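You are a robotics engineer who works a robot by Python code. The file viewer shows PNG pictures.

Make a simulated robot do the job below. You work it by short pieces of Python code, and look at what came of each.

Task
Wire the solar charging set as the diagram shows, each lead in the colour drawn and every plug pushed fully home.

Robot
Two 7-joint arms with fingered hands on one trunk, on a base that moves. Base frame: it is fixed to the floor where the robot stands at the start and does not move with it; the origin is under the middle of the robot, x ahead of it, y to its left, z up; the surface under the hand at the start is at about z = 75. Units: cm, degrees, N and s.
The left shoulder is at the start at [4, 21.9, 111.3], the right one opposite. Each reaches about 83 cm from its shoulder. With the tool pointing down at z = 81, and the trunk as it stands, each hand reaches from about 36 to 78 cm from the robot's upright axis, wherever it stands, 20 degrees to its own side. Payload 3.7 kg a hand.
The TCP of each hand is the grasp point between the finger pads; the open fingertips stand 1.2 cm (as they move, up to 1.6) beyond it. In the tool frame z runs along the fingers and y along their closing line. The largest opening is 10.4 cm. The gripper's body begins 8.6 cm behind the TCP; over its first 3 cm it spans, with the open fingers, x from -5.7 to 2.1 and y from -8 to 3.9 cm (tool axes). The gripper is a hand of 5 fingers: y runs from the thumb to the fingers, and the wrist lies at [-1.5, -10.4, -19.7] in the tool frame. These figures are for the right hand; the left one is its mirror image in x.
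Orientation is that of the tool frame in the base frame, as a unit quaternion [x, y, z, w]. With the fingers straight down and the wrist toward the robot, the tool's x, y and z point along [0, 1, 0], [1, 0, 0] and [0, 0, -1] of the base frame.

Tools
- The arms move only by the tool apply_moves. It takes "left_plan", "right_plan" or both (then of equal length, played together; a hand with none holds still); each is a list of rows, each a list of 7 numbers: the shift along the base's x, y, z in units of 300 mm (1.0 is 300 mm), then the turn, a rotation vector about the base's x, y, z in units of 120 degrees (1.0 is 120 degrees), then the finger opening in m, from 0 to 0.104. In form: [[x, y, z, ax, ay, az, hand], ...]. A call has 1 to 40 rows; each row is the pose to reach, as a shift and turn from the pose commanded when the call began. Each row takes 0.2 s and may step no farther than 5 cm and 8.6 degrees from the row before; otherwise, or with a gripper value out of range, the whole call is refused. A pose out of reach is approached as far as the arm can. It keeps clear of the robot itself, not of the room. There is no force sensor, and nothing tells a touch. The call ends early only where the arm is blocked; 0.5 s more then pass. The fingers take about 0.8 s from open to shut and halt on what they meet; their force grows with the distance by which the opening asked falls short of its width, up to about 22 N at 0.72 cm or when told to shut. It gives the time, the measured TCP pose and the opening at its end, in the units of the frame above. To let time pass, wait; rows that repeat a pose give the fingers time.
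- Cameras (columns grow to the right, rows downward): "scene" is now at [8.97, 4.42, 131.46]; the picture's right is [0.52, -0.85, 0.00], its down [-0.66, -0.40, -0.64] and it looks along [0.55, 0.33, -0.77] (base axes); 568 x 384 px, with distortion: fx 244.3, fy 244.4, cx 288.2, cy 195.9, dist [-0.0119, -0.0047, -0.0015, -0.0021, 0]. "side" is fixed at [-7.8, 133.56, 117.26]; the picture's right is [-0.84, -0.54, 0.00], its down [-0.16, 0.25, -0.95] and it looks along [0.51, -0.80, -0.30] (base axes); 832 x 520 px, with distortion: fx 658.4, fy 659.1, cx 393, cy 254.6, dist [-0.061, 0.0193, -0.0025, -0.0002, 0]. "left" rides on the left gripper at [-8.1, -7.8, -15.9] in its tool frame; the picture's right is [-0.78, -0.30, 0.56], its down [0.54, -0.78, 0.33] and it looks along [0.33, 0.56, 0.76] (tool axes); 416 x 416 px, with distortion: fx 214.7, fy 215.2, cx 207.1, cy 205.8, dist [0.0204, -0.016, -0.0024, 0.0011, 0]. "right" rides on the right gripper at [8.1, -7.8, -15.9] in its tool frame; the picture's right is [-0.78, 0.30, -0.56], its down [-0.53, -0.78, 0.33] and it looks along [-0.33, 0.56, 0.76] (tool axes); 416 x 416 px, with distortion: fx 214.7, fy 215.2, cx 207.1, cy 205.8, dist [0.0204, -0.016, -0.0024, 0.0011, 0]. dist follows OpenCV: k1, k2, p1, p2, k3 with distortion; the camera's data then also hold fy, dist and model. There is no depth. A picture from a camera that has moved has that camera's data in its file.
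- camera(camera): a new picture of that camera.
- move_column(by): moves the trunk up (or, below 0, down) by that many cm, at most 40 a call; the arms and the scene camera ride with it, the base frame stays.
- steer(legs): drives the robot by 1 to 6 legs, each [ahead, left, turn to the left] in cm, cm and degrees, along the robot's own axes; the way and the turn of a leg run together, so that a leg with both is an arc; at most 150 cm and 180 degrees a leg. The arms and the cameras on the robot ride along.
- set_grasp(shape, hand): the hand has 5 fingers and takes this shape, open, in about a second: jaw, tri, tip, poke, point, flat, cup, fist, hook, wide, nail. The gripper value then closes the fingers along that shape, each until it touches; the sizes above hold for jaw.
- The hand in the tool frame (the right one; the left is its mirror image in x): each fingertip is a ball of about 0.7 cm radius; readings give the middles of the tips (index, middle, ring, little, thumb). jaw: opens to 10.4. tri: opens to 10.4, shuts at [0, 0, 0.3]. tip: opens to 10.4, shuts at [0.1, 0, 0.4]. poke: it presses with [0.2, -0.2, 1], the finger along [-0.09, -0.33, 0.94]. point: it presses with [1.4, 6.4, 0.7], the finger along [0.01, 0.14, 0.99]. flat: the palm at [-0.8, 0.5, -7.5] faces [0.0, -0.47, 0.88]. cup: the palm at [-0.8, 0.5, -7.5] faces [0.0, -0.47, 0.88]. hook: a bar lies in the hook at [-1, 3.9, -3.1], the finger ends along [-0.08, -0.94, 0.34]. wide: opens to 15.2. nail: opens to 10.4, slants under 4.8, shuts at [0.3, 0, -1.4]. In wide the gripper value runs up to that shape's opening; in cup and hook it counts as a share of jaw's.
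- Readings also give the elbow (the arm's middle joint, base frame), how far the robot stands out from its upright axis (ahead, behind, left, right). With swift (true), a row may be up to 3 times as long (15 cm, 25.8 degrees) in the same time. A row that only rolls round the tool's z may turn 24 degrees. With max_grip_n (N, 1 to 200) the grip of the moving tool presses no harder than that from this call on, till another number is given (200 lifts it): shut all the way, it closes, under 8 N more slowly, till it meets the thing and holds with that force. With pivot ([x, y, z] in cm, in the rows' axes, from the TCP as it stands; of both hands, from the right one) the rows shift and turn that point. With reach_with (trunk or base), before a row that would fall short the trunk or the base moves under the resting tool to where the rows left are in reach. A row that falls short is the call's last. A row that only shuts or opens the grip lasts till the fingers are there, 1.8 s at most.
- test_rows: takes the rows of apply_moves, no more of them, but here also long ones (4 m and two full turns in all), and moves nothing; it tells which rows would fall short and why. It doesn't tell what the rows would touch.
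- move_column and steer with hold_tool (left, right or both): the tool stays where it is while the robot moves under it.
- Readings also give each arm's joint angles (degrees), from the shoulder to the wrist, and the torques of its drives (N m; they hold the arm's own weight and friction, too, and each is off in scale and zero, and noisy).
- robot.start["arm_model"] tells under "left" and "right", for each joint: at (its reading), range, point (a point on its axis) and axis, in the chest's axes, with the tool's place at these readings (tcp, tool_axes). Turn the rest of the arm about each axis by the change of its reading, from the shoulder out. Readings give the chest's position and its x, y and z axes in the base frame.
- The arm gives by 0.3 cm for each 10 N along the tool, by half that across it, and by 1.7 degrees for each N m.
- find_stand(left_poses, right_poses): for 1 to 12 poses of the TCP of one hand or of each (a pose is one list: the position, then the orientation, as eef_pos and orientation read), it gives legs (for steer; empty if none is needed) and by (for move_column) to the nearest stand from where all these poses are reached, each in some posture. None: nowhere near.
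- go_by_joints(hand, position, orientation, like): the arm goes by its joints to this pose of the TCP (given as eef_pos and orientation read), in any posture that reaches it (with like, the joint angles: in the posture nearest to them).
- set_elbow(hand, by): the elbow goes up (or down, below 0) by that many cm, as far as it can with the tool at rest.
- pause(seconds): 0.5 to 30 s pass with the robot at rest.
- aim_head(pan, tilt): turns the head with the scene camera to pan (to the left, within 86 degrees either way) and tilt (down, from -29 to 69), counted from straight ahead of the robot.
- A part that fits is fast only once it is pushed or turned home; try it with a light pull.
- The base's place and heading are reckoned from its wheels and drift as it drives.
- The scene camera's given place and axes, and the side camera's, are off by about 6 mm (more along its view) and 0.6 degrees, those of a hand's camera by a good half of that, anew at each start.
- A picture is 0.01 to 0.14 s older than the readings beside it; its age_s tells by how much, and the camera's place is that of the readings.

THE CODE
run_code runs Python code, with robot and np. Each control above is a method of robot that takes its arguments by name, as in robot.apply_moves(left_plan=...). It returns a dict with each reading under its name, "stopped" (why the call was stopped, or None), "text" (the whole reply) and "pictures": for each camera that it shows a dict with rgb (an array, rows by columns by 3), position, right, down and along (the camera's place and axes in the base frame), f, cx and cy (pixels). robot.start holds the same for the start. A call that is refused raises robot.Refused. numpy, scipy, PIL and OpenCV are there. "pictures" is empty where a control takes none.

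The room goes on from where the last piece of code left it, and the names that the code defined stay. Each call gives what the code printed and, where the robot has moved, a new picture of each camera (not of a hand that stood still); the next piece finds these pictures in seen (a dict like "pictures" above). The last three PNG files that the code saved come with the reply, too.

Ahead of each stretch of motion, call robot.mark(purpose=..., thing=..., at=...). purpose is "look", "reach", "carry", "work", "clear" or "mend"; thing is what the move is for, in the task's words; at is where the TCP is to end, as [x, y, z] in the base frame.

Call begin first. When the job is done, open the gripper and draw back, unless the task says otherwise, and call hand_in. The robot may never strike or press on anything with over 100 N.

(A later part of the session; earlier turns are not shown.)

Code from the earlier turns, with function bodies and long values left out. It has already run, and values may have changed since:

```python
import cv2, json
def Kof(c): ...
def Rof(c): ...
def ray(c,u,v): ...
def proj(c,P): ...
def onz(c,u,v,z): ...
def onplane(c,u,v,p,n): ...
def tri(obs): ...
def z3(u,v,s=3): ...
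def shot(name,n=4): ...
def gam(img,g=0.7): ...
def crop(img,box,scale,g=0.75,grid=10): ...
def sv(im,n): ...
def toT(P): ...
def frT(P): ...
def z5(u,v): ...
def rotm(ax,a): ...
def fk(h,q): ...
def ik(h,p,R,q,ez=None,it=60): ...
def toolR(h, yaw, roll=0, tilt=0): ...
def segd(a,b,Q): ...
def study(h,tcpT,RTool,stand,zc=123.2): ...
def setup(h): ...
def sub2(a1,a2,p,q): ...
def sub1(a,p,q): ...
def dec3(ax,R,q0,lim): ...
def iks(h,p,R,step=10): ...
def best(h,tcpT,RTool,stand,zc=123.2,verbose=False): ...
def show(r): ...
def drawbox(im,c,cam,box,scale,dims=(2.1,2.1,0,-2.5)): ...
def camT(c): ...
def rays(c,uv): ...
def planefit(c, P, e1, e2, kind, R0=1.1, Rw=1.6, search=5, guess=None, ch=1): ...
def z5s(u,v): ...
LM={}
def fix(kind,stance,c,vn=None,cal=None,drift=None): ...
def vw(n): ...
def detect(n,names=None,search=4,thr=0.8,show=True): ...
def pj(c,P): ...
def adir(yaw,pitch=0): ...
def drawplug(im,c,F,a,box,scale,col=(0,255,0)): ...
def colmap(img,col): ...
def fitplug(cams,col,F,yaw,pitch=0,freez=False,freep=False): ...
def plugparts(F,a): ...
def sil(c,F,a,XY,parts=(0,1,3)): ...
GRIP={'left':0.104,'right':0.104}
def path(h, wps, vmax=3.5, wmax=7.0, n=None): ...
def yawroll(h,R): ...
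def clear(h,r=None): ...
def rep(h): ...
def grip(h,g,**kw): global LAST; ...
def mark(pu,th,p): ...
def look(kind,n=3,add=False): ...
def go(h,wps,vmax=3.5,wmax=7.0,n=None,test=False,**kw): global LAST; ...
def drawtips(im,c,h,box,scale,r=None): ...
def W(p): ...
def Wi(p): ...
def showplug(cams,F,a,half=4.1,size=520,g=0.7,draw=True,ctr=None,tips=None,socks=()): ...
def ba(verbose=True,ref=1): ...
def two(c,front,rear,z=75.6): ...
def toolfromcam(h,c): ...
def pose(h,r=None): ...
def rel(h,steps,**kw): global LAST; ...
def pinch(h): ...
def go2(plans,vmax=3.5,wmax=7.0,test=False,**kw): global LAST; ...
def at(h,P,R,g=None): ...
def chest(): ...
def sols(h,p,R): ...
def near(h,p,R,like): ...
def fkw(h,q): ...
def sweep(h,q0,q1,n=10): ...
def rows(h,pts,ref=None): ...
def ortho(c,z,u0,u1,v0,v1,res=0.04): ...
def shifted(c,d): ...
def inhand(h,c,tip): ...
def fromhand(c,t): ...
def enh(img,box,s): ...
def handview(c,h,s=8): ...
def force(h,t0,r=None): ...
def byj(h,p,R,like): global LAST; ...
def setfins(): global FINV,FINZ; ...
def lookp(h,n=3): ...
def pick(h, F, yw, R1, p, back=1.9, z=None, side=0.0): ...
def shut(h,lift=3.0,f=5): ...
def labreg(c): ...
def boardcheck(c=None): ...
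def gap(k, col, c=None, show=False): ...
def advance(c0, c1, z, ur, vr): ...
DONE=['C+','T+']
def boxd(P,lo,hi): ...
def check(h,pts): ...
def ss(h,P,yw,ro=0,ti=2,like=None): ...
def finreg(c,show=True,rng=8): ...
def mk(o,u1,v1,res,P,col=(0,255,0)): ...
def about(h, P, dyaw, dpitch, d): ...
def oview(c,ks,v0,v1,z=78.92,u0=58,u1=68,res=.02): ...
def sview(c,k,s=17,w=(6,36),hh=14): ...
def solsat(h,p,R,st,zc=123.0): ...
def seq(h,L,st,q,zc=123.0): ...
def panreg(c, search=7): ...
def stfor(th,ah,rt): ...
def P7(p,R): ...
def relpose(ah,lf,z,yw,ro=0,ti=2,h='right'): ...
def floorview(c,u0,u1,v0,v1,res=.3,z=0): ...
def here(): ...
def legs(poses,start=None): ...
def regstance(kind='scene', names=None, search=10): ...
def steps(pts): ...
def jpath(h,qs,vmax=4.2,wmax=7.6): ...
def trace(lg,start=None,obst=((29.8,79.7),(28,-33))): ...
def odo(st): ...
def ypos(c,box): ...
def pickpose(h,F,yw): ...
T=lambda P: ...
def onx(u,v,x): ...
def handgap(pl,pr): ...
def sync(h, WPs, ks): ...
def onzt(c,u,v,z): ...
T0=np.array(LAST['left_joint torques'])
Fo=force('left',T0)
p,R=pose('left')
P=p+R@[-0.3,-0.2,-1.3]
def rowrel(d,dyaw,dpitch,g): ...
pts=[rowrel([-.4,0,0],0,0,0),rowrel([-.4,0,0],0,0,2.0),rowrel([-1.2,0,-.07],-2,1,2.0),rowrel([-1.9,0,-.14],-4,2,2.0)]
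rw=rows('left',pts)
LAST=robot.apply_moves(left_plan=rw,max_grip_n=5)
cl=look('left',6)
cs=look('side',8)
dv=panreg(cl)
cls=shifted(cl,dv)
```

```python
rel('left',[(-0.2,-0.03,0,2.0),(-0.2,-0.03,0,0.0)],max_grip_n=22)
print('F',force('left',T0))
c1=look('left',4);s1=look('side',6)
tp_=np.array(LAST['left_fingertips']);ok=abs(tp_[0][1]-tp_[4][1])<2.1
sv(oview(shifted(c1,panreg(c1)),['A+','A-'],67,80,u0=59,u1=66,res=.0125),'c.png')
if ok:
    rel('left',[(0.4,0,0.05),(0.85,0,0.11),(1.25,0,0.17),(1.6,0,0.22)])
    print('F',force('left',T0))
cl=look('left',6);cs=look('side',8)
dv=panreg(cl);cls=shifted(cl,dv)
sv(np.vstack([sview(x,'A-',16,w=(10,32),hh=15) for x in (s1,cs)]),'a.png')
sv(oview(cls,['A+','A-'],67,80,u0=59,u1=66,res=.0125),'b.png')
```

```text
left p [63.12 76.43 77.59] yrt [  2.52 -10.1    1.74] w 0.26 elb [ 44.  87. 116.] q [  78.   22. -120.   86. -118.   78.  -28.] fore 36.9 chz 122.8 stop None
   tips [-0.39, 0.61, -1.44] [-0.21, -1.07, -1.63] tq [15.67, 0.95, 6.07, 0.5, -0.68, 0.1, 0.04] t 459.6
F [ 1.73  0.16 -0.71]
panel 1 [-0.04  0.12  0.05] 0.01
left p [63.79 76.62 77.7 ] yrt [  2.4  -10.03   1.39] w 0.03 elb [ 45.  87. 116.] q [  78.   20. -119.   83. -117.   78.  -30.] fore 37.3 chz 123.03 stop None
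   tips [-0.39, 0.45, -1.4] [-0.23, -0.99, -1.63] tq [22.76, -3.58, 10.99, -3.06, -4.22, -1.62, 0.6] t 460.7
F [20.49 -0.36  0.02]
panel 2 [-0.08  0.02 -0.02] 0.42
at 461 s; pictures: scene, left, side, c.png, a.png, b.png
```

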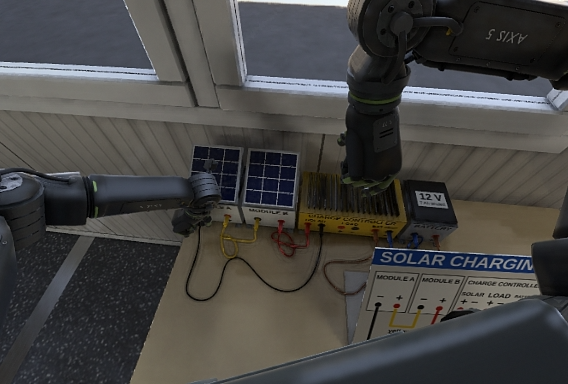

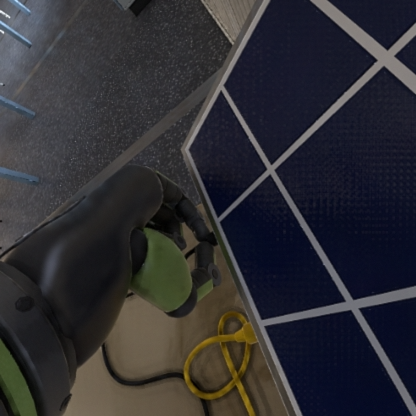

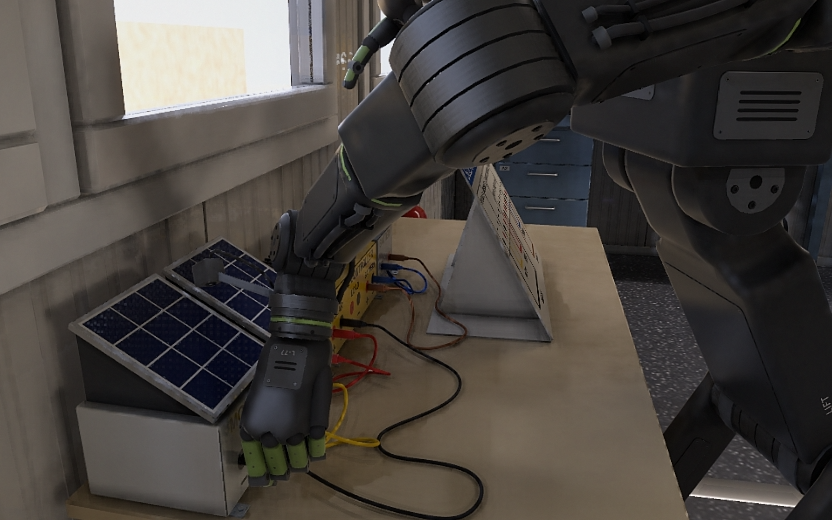

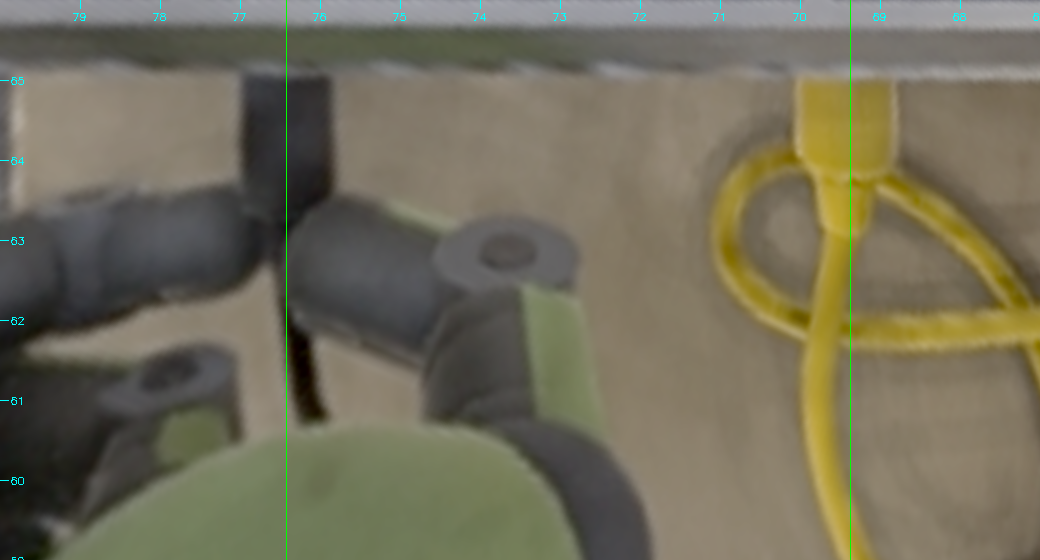

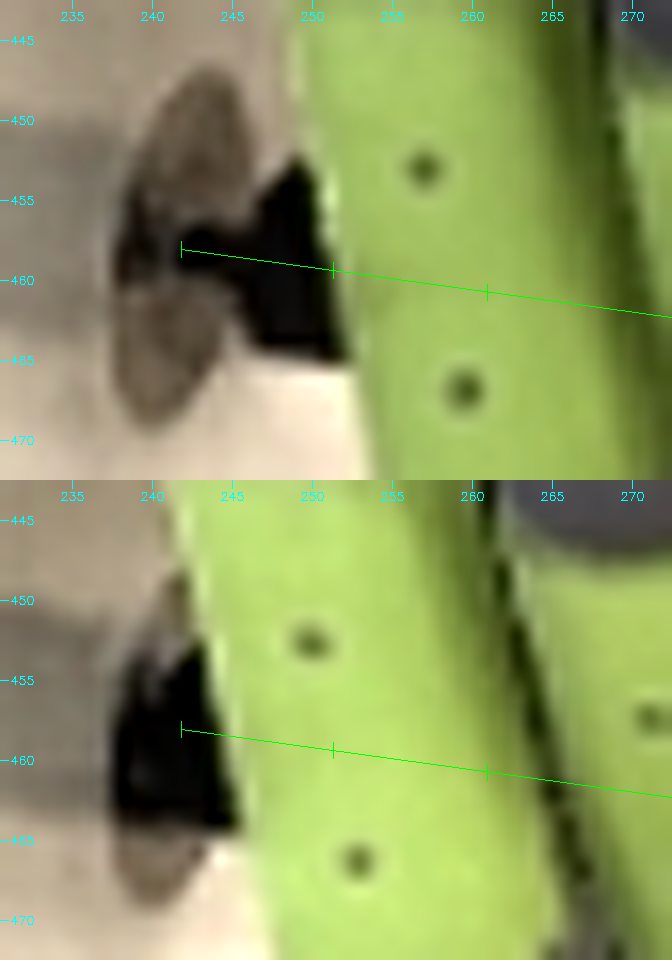

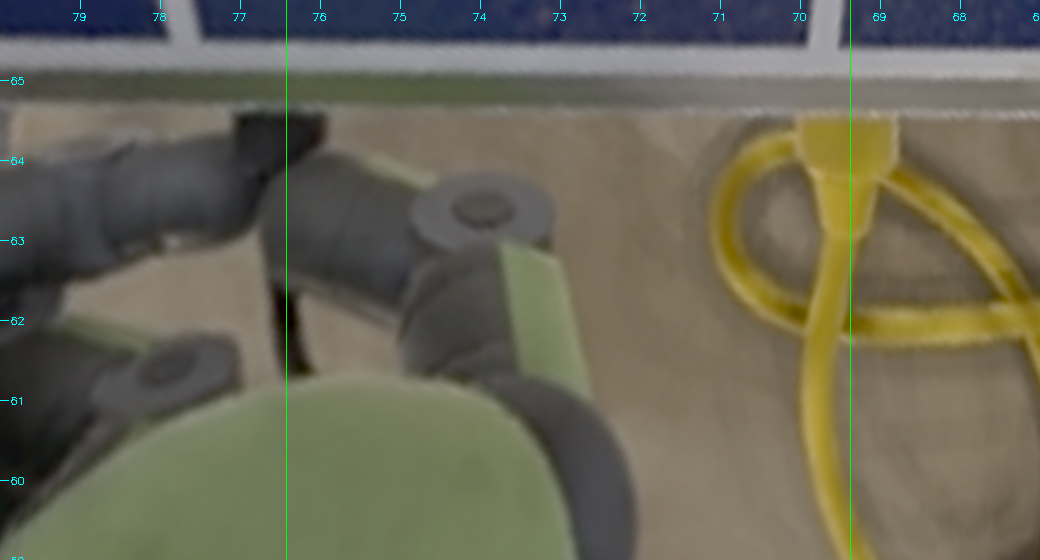

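```python
rel('left',[(0.35,0,0.04)]);print('F',force('left',T0))
s1=look('side',6)
rel('left',[(-0.6,0,-0.07),(-1.25,0,-0.15),(-1.85,0,-0.22)]);print('F',force('left',T0))
cl=look('left',6);cs=look('side',8)
sv(np.vstack([sview(x,'A-',16,w=(10,32),hh=15) for x in (s1,cs)]),'a.png')
sv(oview(shifted(cl,panreg(cl)),['A+','A-'],67,80,u0=59,u1=66,res=.0125),'b.png')
```

```text
left p [63.79 76.54 77.46] yrt [ 2.56 -9.91  1.15] w 0.02 elb [ 45.  87. 115.] q [  78.   20. -119.   82. -116.   78.  -31.] fore 37.2 chz 123.03 stop None
   tips [-0.39, 0.45, -1.4] [-0.23, -0.99, -1.63] tq [25.85, -4.93, 13.33, -4.05, -5.64, -2.44, 0.9] t 461.3
F [27.88 -1.    1.09]
left p [63.55 76.57 77.68] yrt [  2.2  -10.11   2.  ] w 0.03 elb [ 45.  87. 116.] q [  78.   22. -119.   86. -118.   78.  -28.] fore 37.1 chz 122.95 stop None
   tips [-0.39, 0.45, -1.4] [-0.23, -0.99, -1.63] tq [13.71, 0.21, 5.2, 1.67, 0.1, 0.17, -0.16] t 462.2
F [-1.73 -1.5  -1.53]
panel 2 [ 0.04 -0.01  0.08] 0.21
at 462 s; pictures: scene, right, side, a.png, b.png
```

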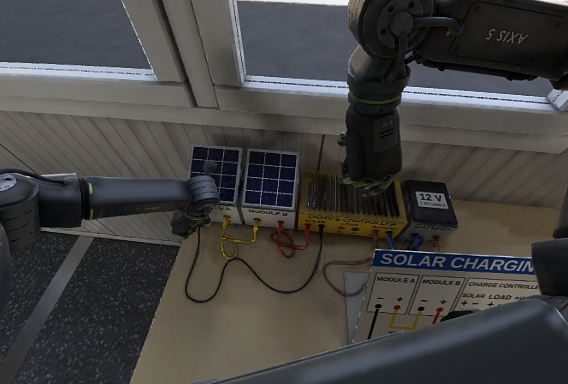

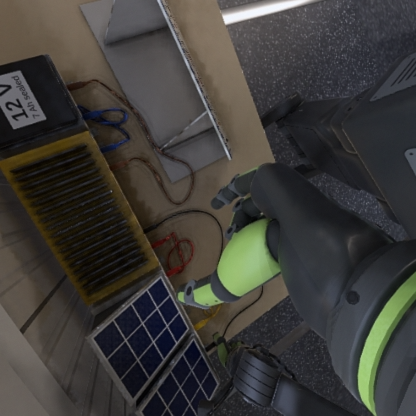

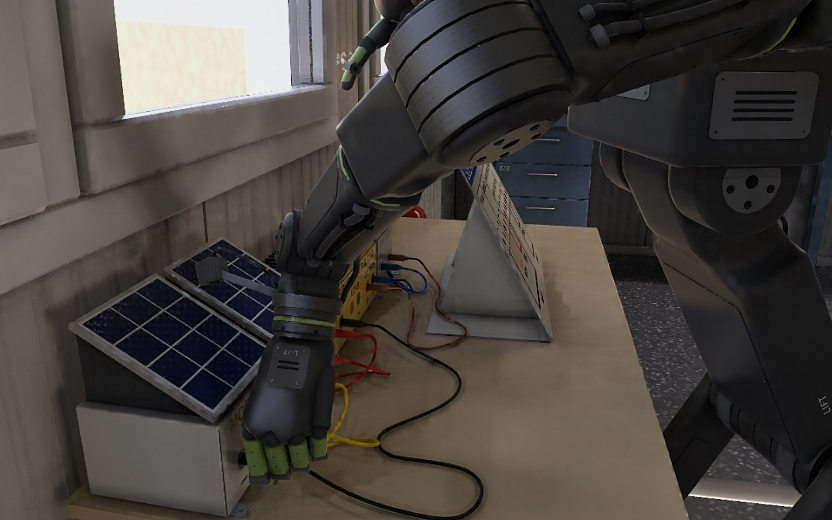

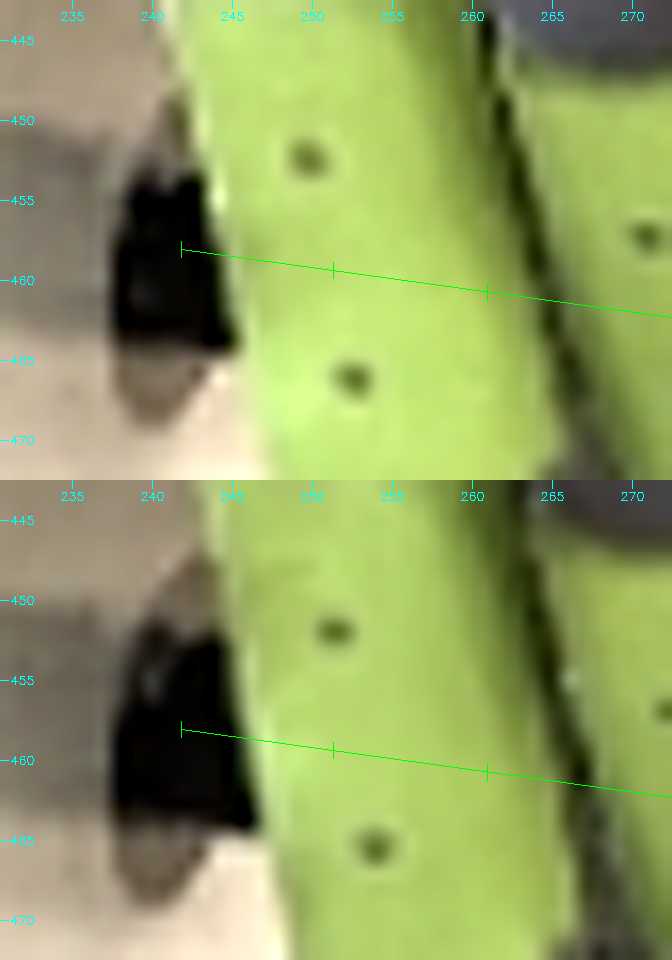

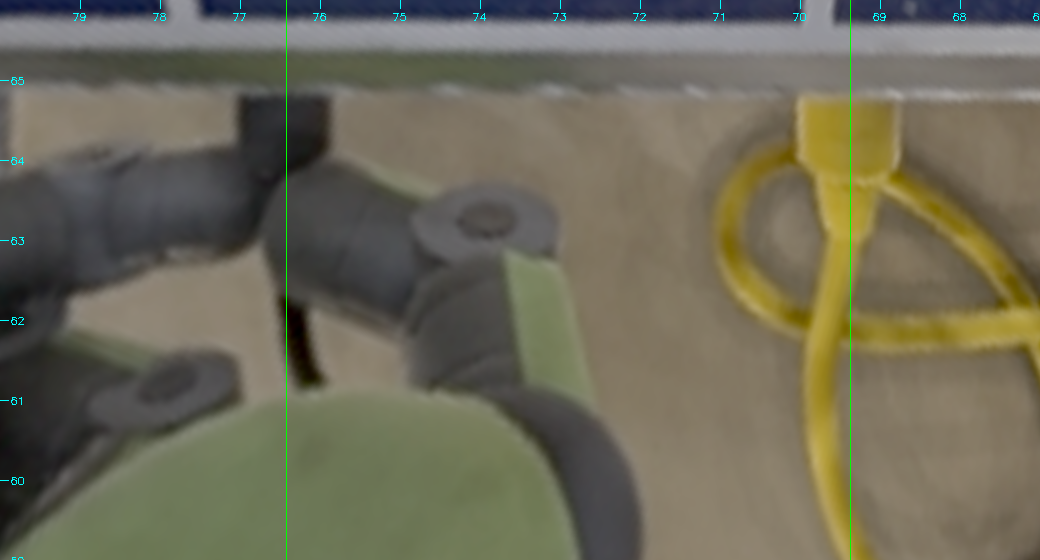

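```python
mark('clear','black lead, plug in Module A -',np.array([52,76,108.]))
rel('left',[(0,0,0,2.0)],max_grip_n=5)
cl=look('left',6);cs=look('side',8)
sv(sview(cs,'A-',20,w=(10,32),hh=15),'a.png')
sv(oview(shifted(cl,panreg(cl)),['A+','A-'],67,80,u0=59,u1=66,res=.0125),'b.png')
```

```text
left p [63.41 76.52 77.83] yrt [  2.19 -10.07   1.81] w 2.08 elb [ 45.  87. 116.] q [  78.   22. -120.   86. -118.   78.  -28.] fore 37.0 chz 123.03 stop None
   tips [-0.42, 1.69, -1.48] [-0.33, -1.8, -1.58] tq [15.28, 1.07, 5.36, 0.72, -0.32, 0.36, -0.01] t 463.4
panel 2 [-0.17 -0.   -0.09] 0.08
at 463 s; pictures: scene, left, side, a.png, b.png
```

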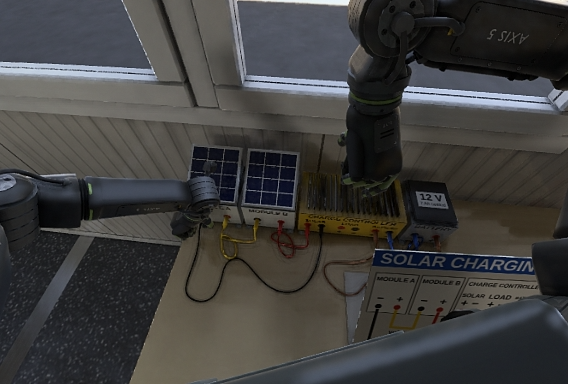

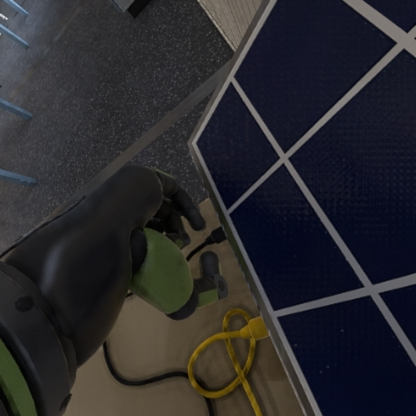

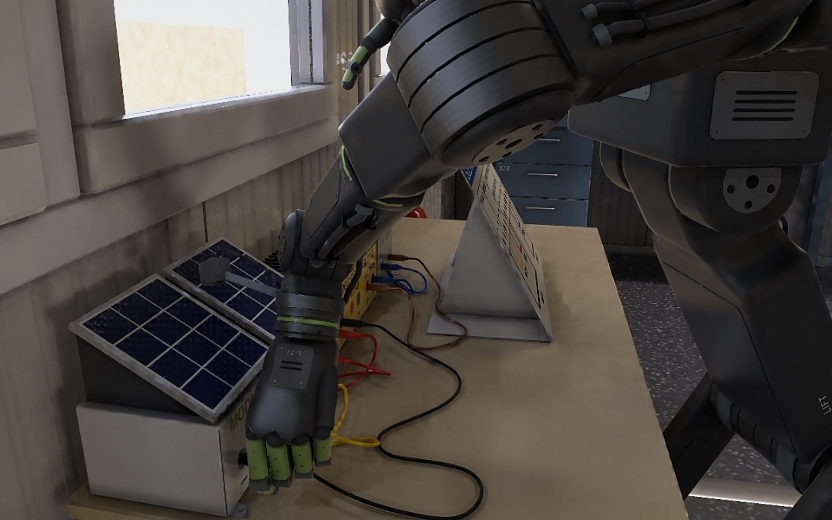

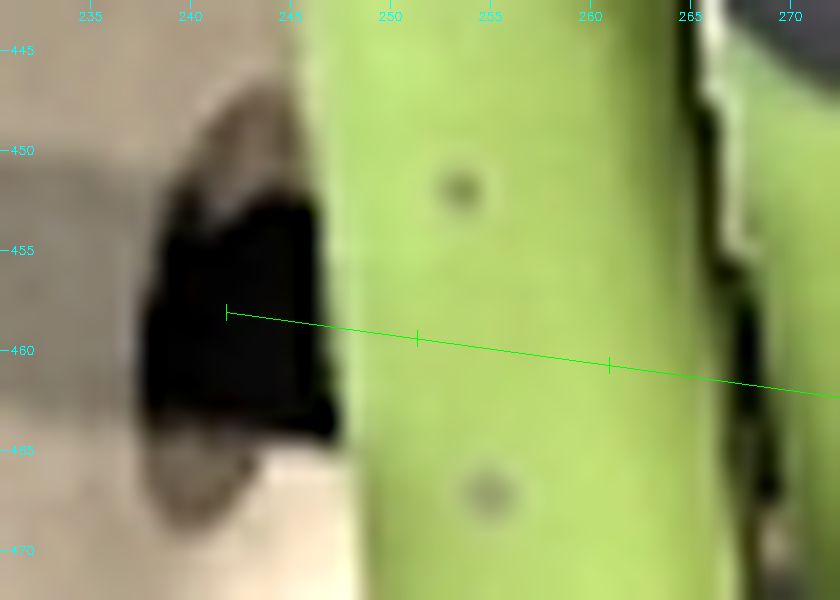

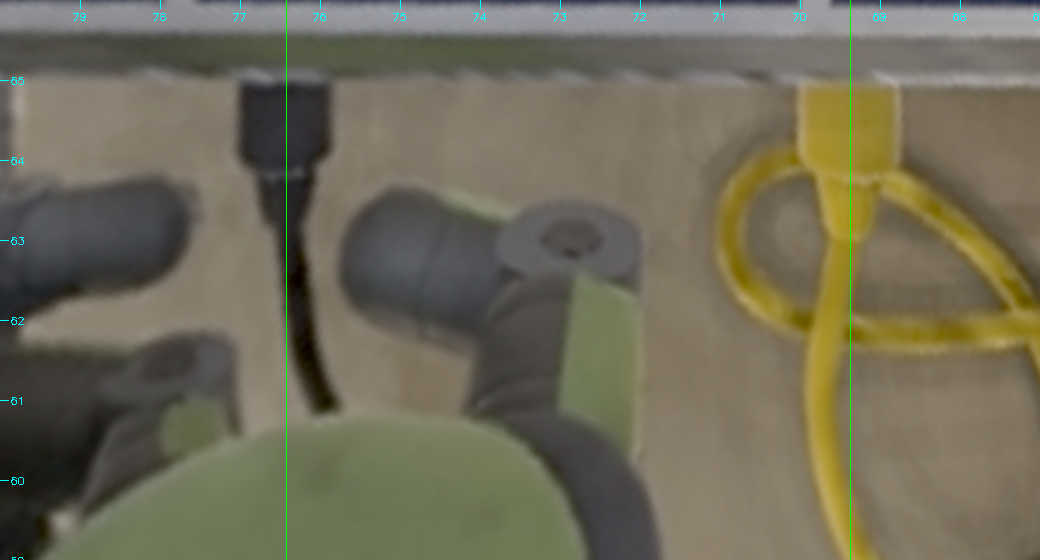

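```python
DONE.append('A-')
p,R=pose('left')
wl=[(p-R[:,2]*3.5,R,2.0),((60.5,77,90),toolR('left',14,-12,2),3),((56,77,100),toolR('left',45,-18,2),7),((53,76,109),toolR('left',72,-24,2),8)]
check('left',path('left',wl,3.2,7))
go('left',wl,3.2,7)
cs=look('side',10);c=look('scene',10);cr=look('right',8);cl=look('left',8)
boardcheck(cs)
sv(crop(cs['rgb'],(215,235,440,490),5,.65,20),'a.png')
sv(crop(c['rgb'],(175,190,475,320),5,.65,20),'b.png')
sv(np.hstack([oview(shifted(cr,finreg(cr,rng=12)),['S+','S-','C+','C-','T-','T+'],4,50,u0=56,u1=69,res=.03)]),'c.png')
```

```text
14 {'modules': (2.1, 'thMCP', 0), 'A+': (3.5, 'thIP', 0), 'A-': (2.4, 'thtip', 0)}
left p [ 52.91  76.14 109.  ] yrt [ 72.92 -23.85   1.82] w 8.12 elb [ 35.  96. 131.] q [108.  46. -95. 119. -69. 102.  38.] fore 49.4 chz 123.41 stop None
board shift px [0.05 0.02]
fins 16 of 16 dv -0.354 dz 0.371 rms 0.028
at 467 s; pictures: scene, left, side, a.png, b.png, c.png
```

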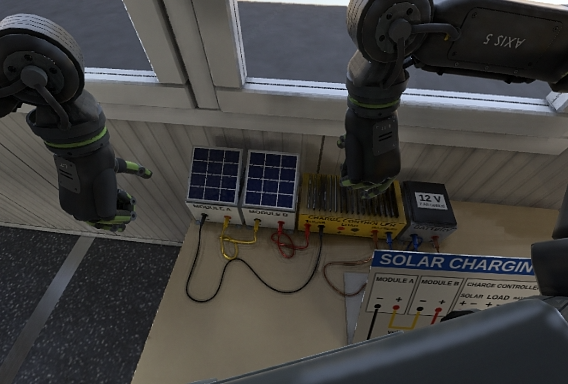

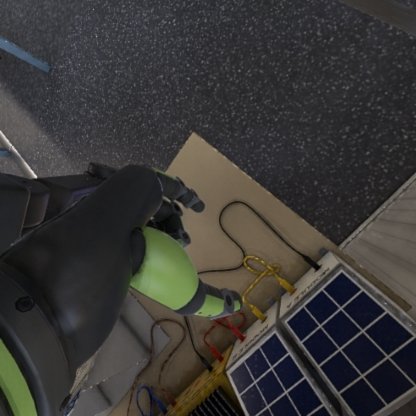

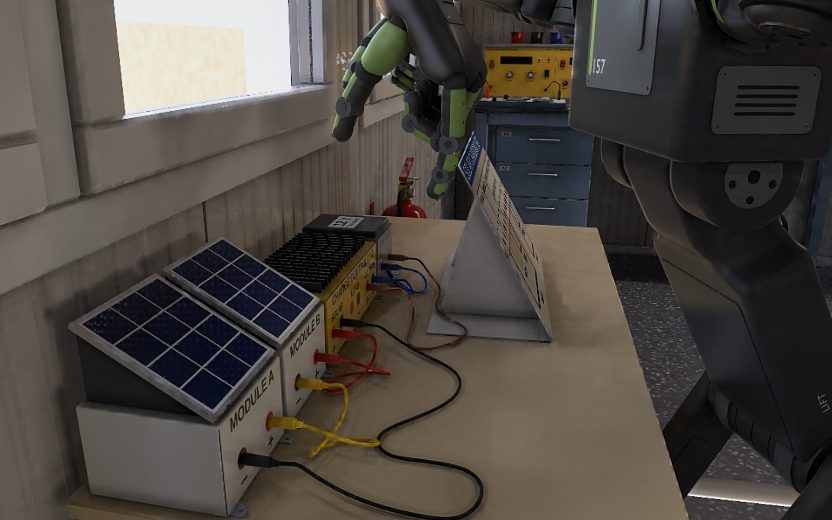

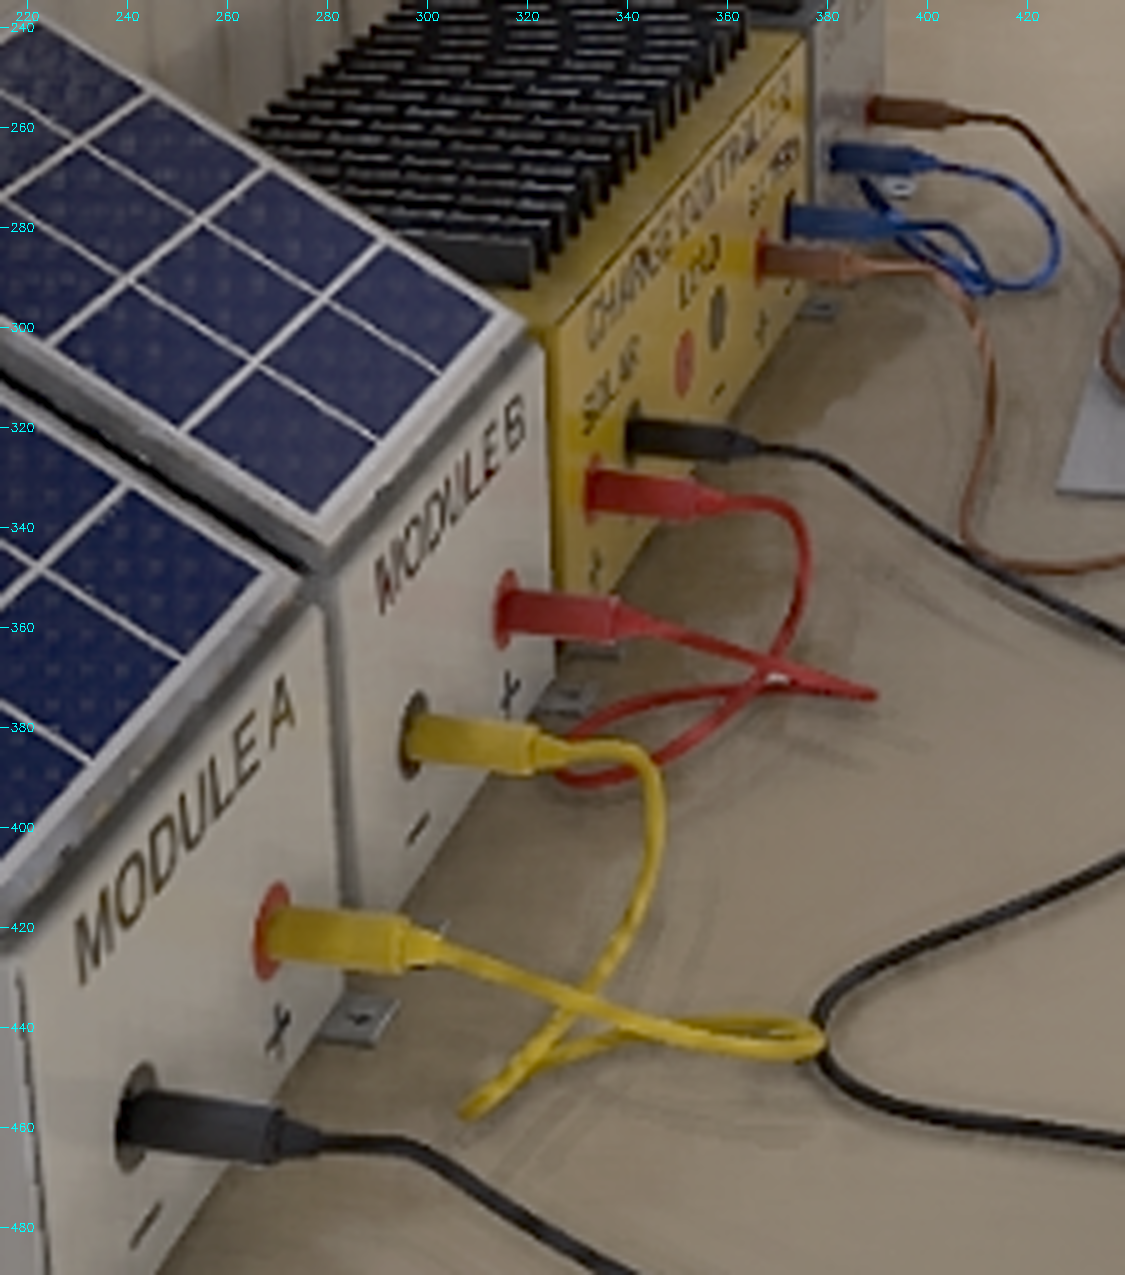

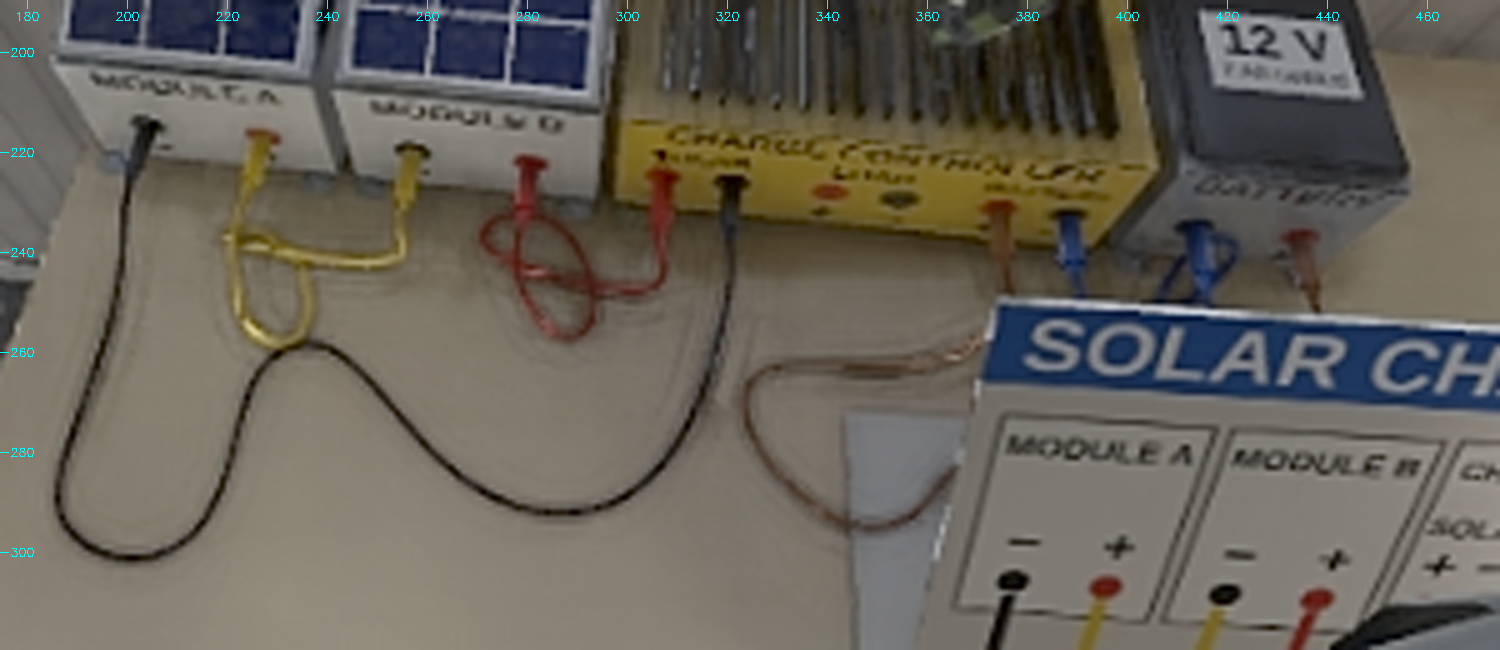

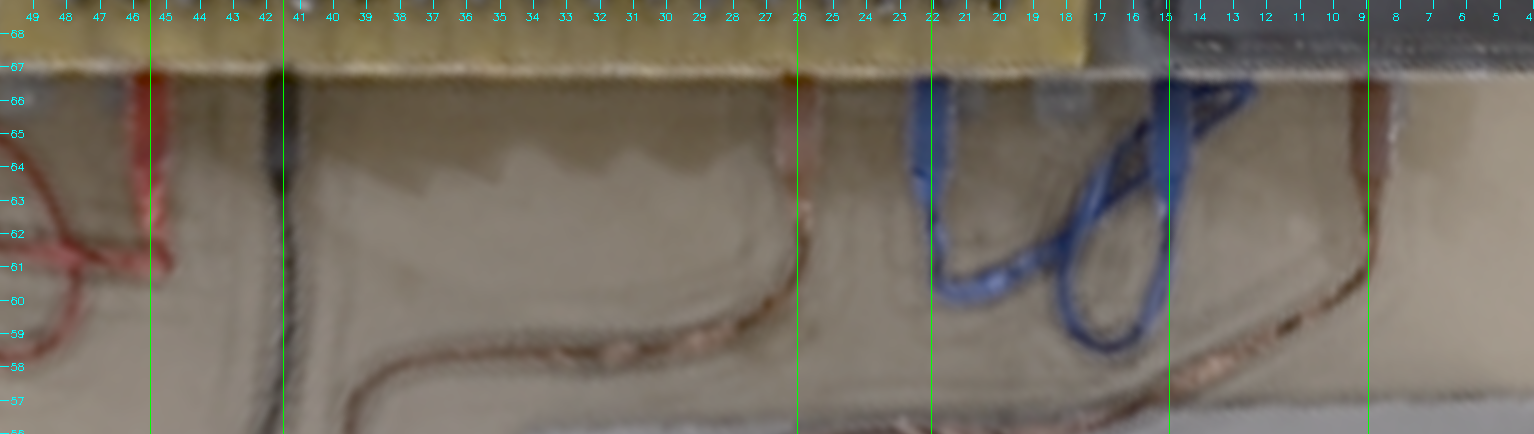

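```python
cs=look('side',12);ims=[]
for k in ['A-','A+','B-','B+','S+','S-','C+','C-','T-','T+']:
    uv=pj(cs,LM[k][None])[0];d=(LM[k]-cs['position'])@cs['along'];s=cs['f']/d
    box=(int(uv[0]-1.2*s),int(uv[1]-1.6*s),int(uv[0]+4.6*s),int(uv[1]+1.9*s))
    im=cv2.resize(gam(cs['rgb'][box[1]:box[3],box[0]:box[2]],.55),(480,290),interpolation=cv2.INTER_CUBIC)
    for x in (0,3):
        q=(pj(cs,(LM[k]-[x,0,0])[None])[0]-box[:2]+.5)*[480/(box[2]-box[0]),290/(box[3]-box[1])];cv2.line(im,(int(q[0]),int(q[1])-12),(int(q[0]),int(q[1])+12),(0,255,0),1)
    cv2.putText(im,k,(400,30),0,.9,(255,255,255),2);ims.append(im)
ims+=[np.zeros_like(ims[0])]*2
sv(np.vstack([np.hstack(ims[i:i+3]) for i in range(0,12,3)]),'a.png')
print(LAST['left_width'],LAST['right_width'])
```

```text
8.12 7.92
at 467 s; pictures: a.png
```

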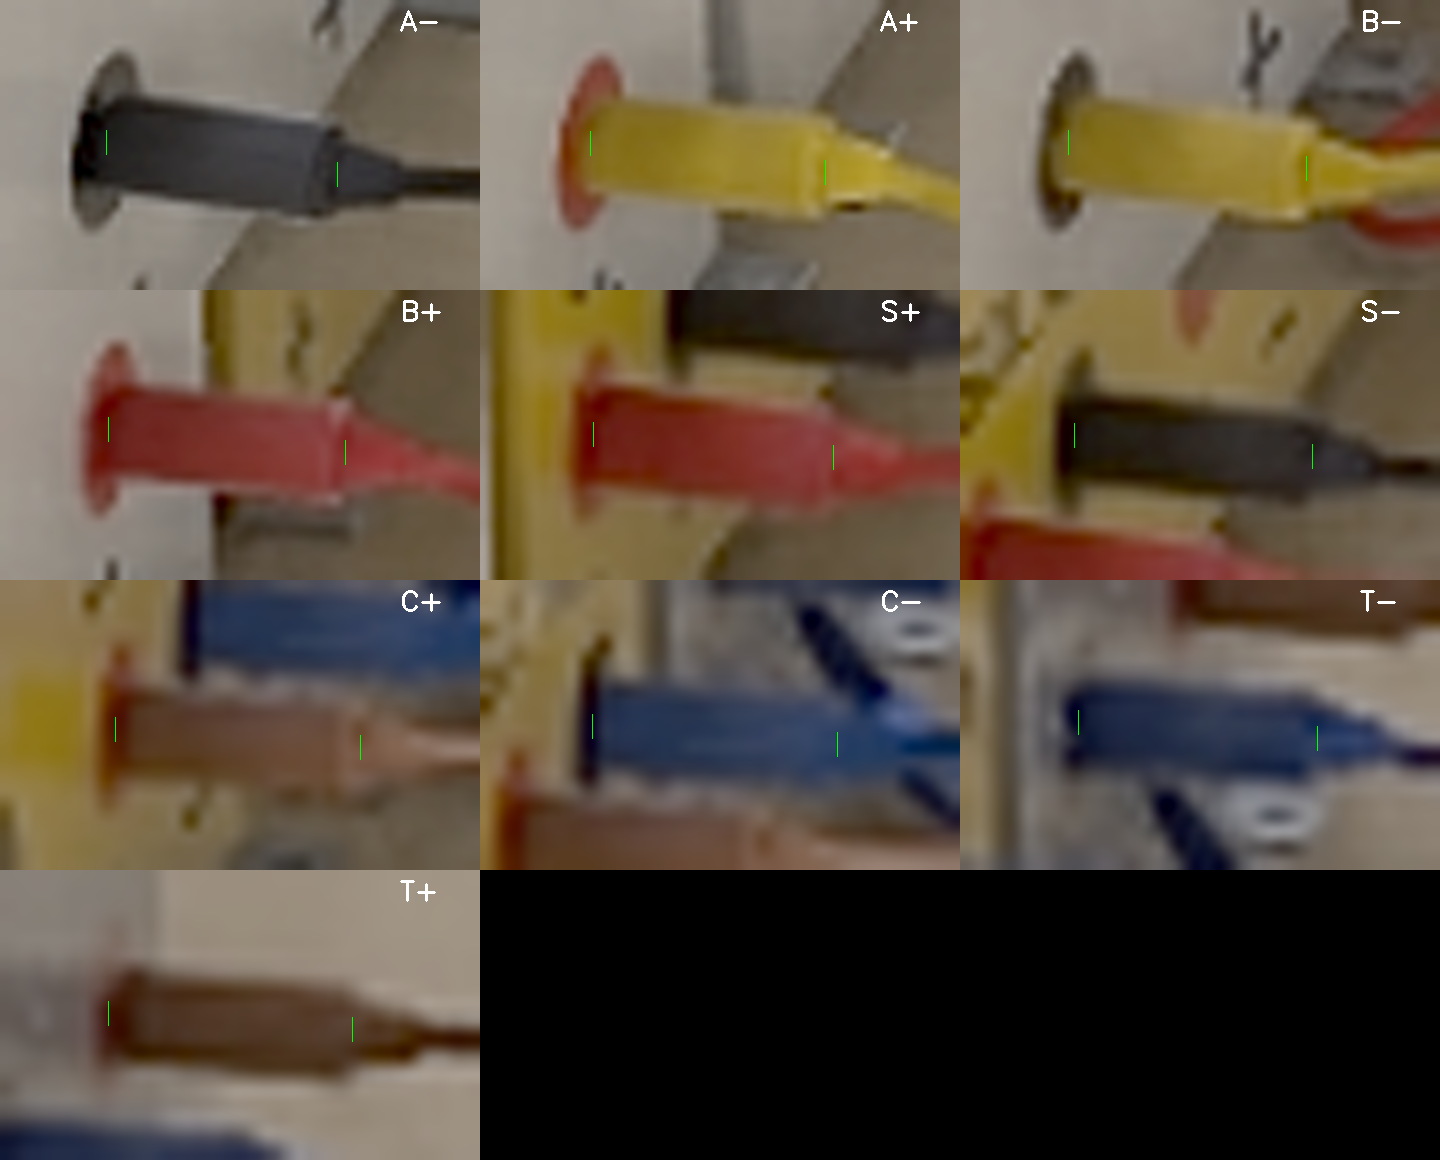

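Request:
hand_in()

```text
Handed in.
```

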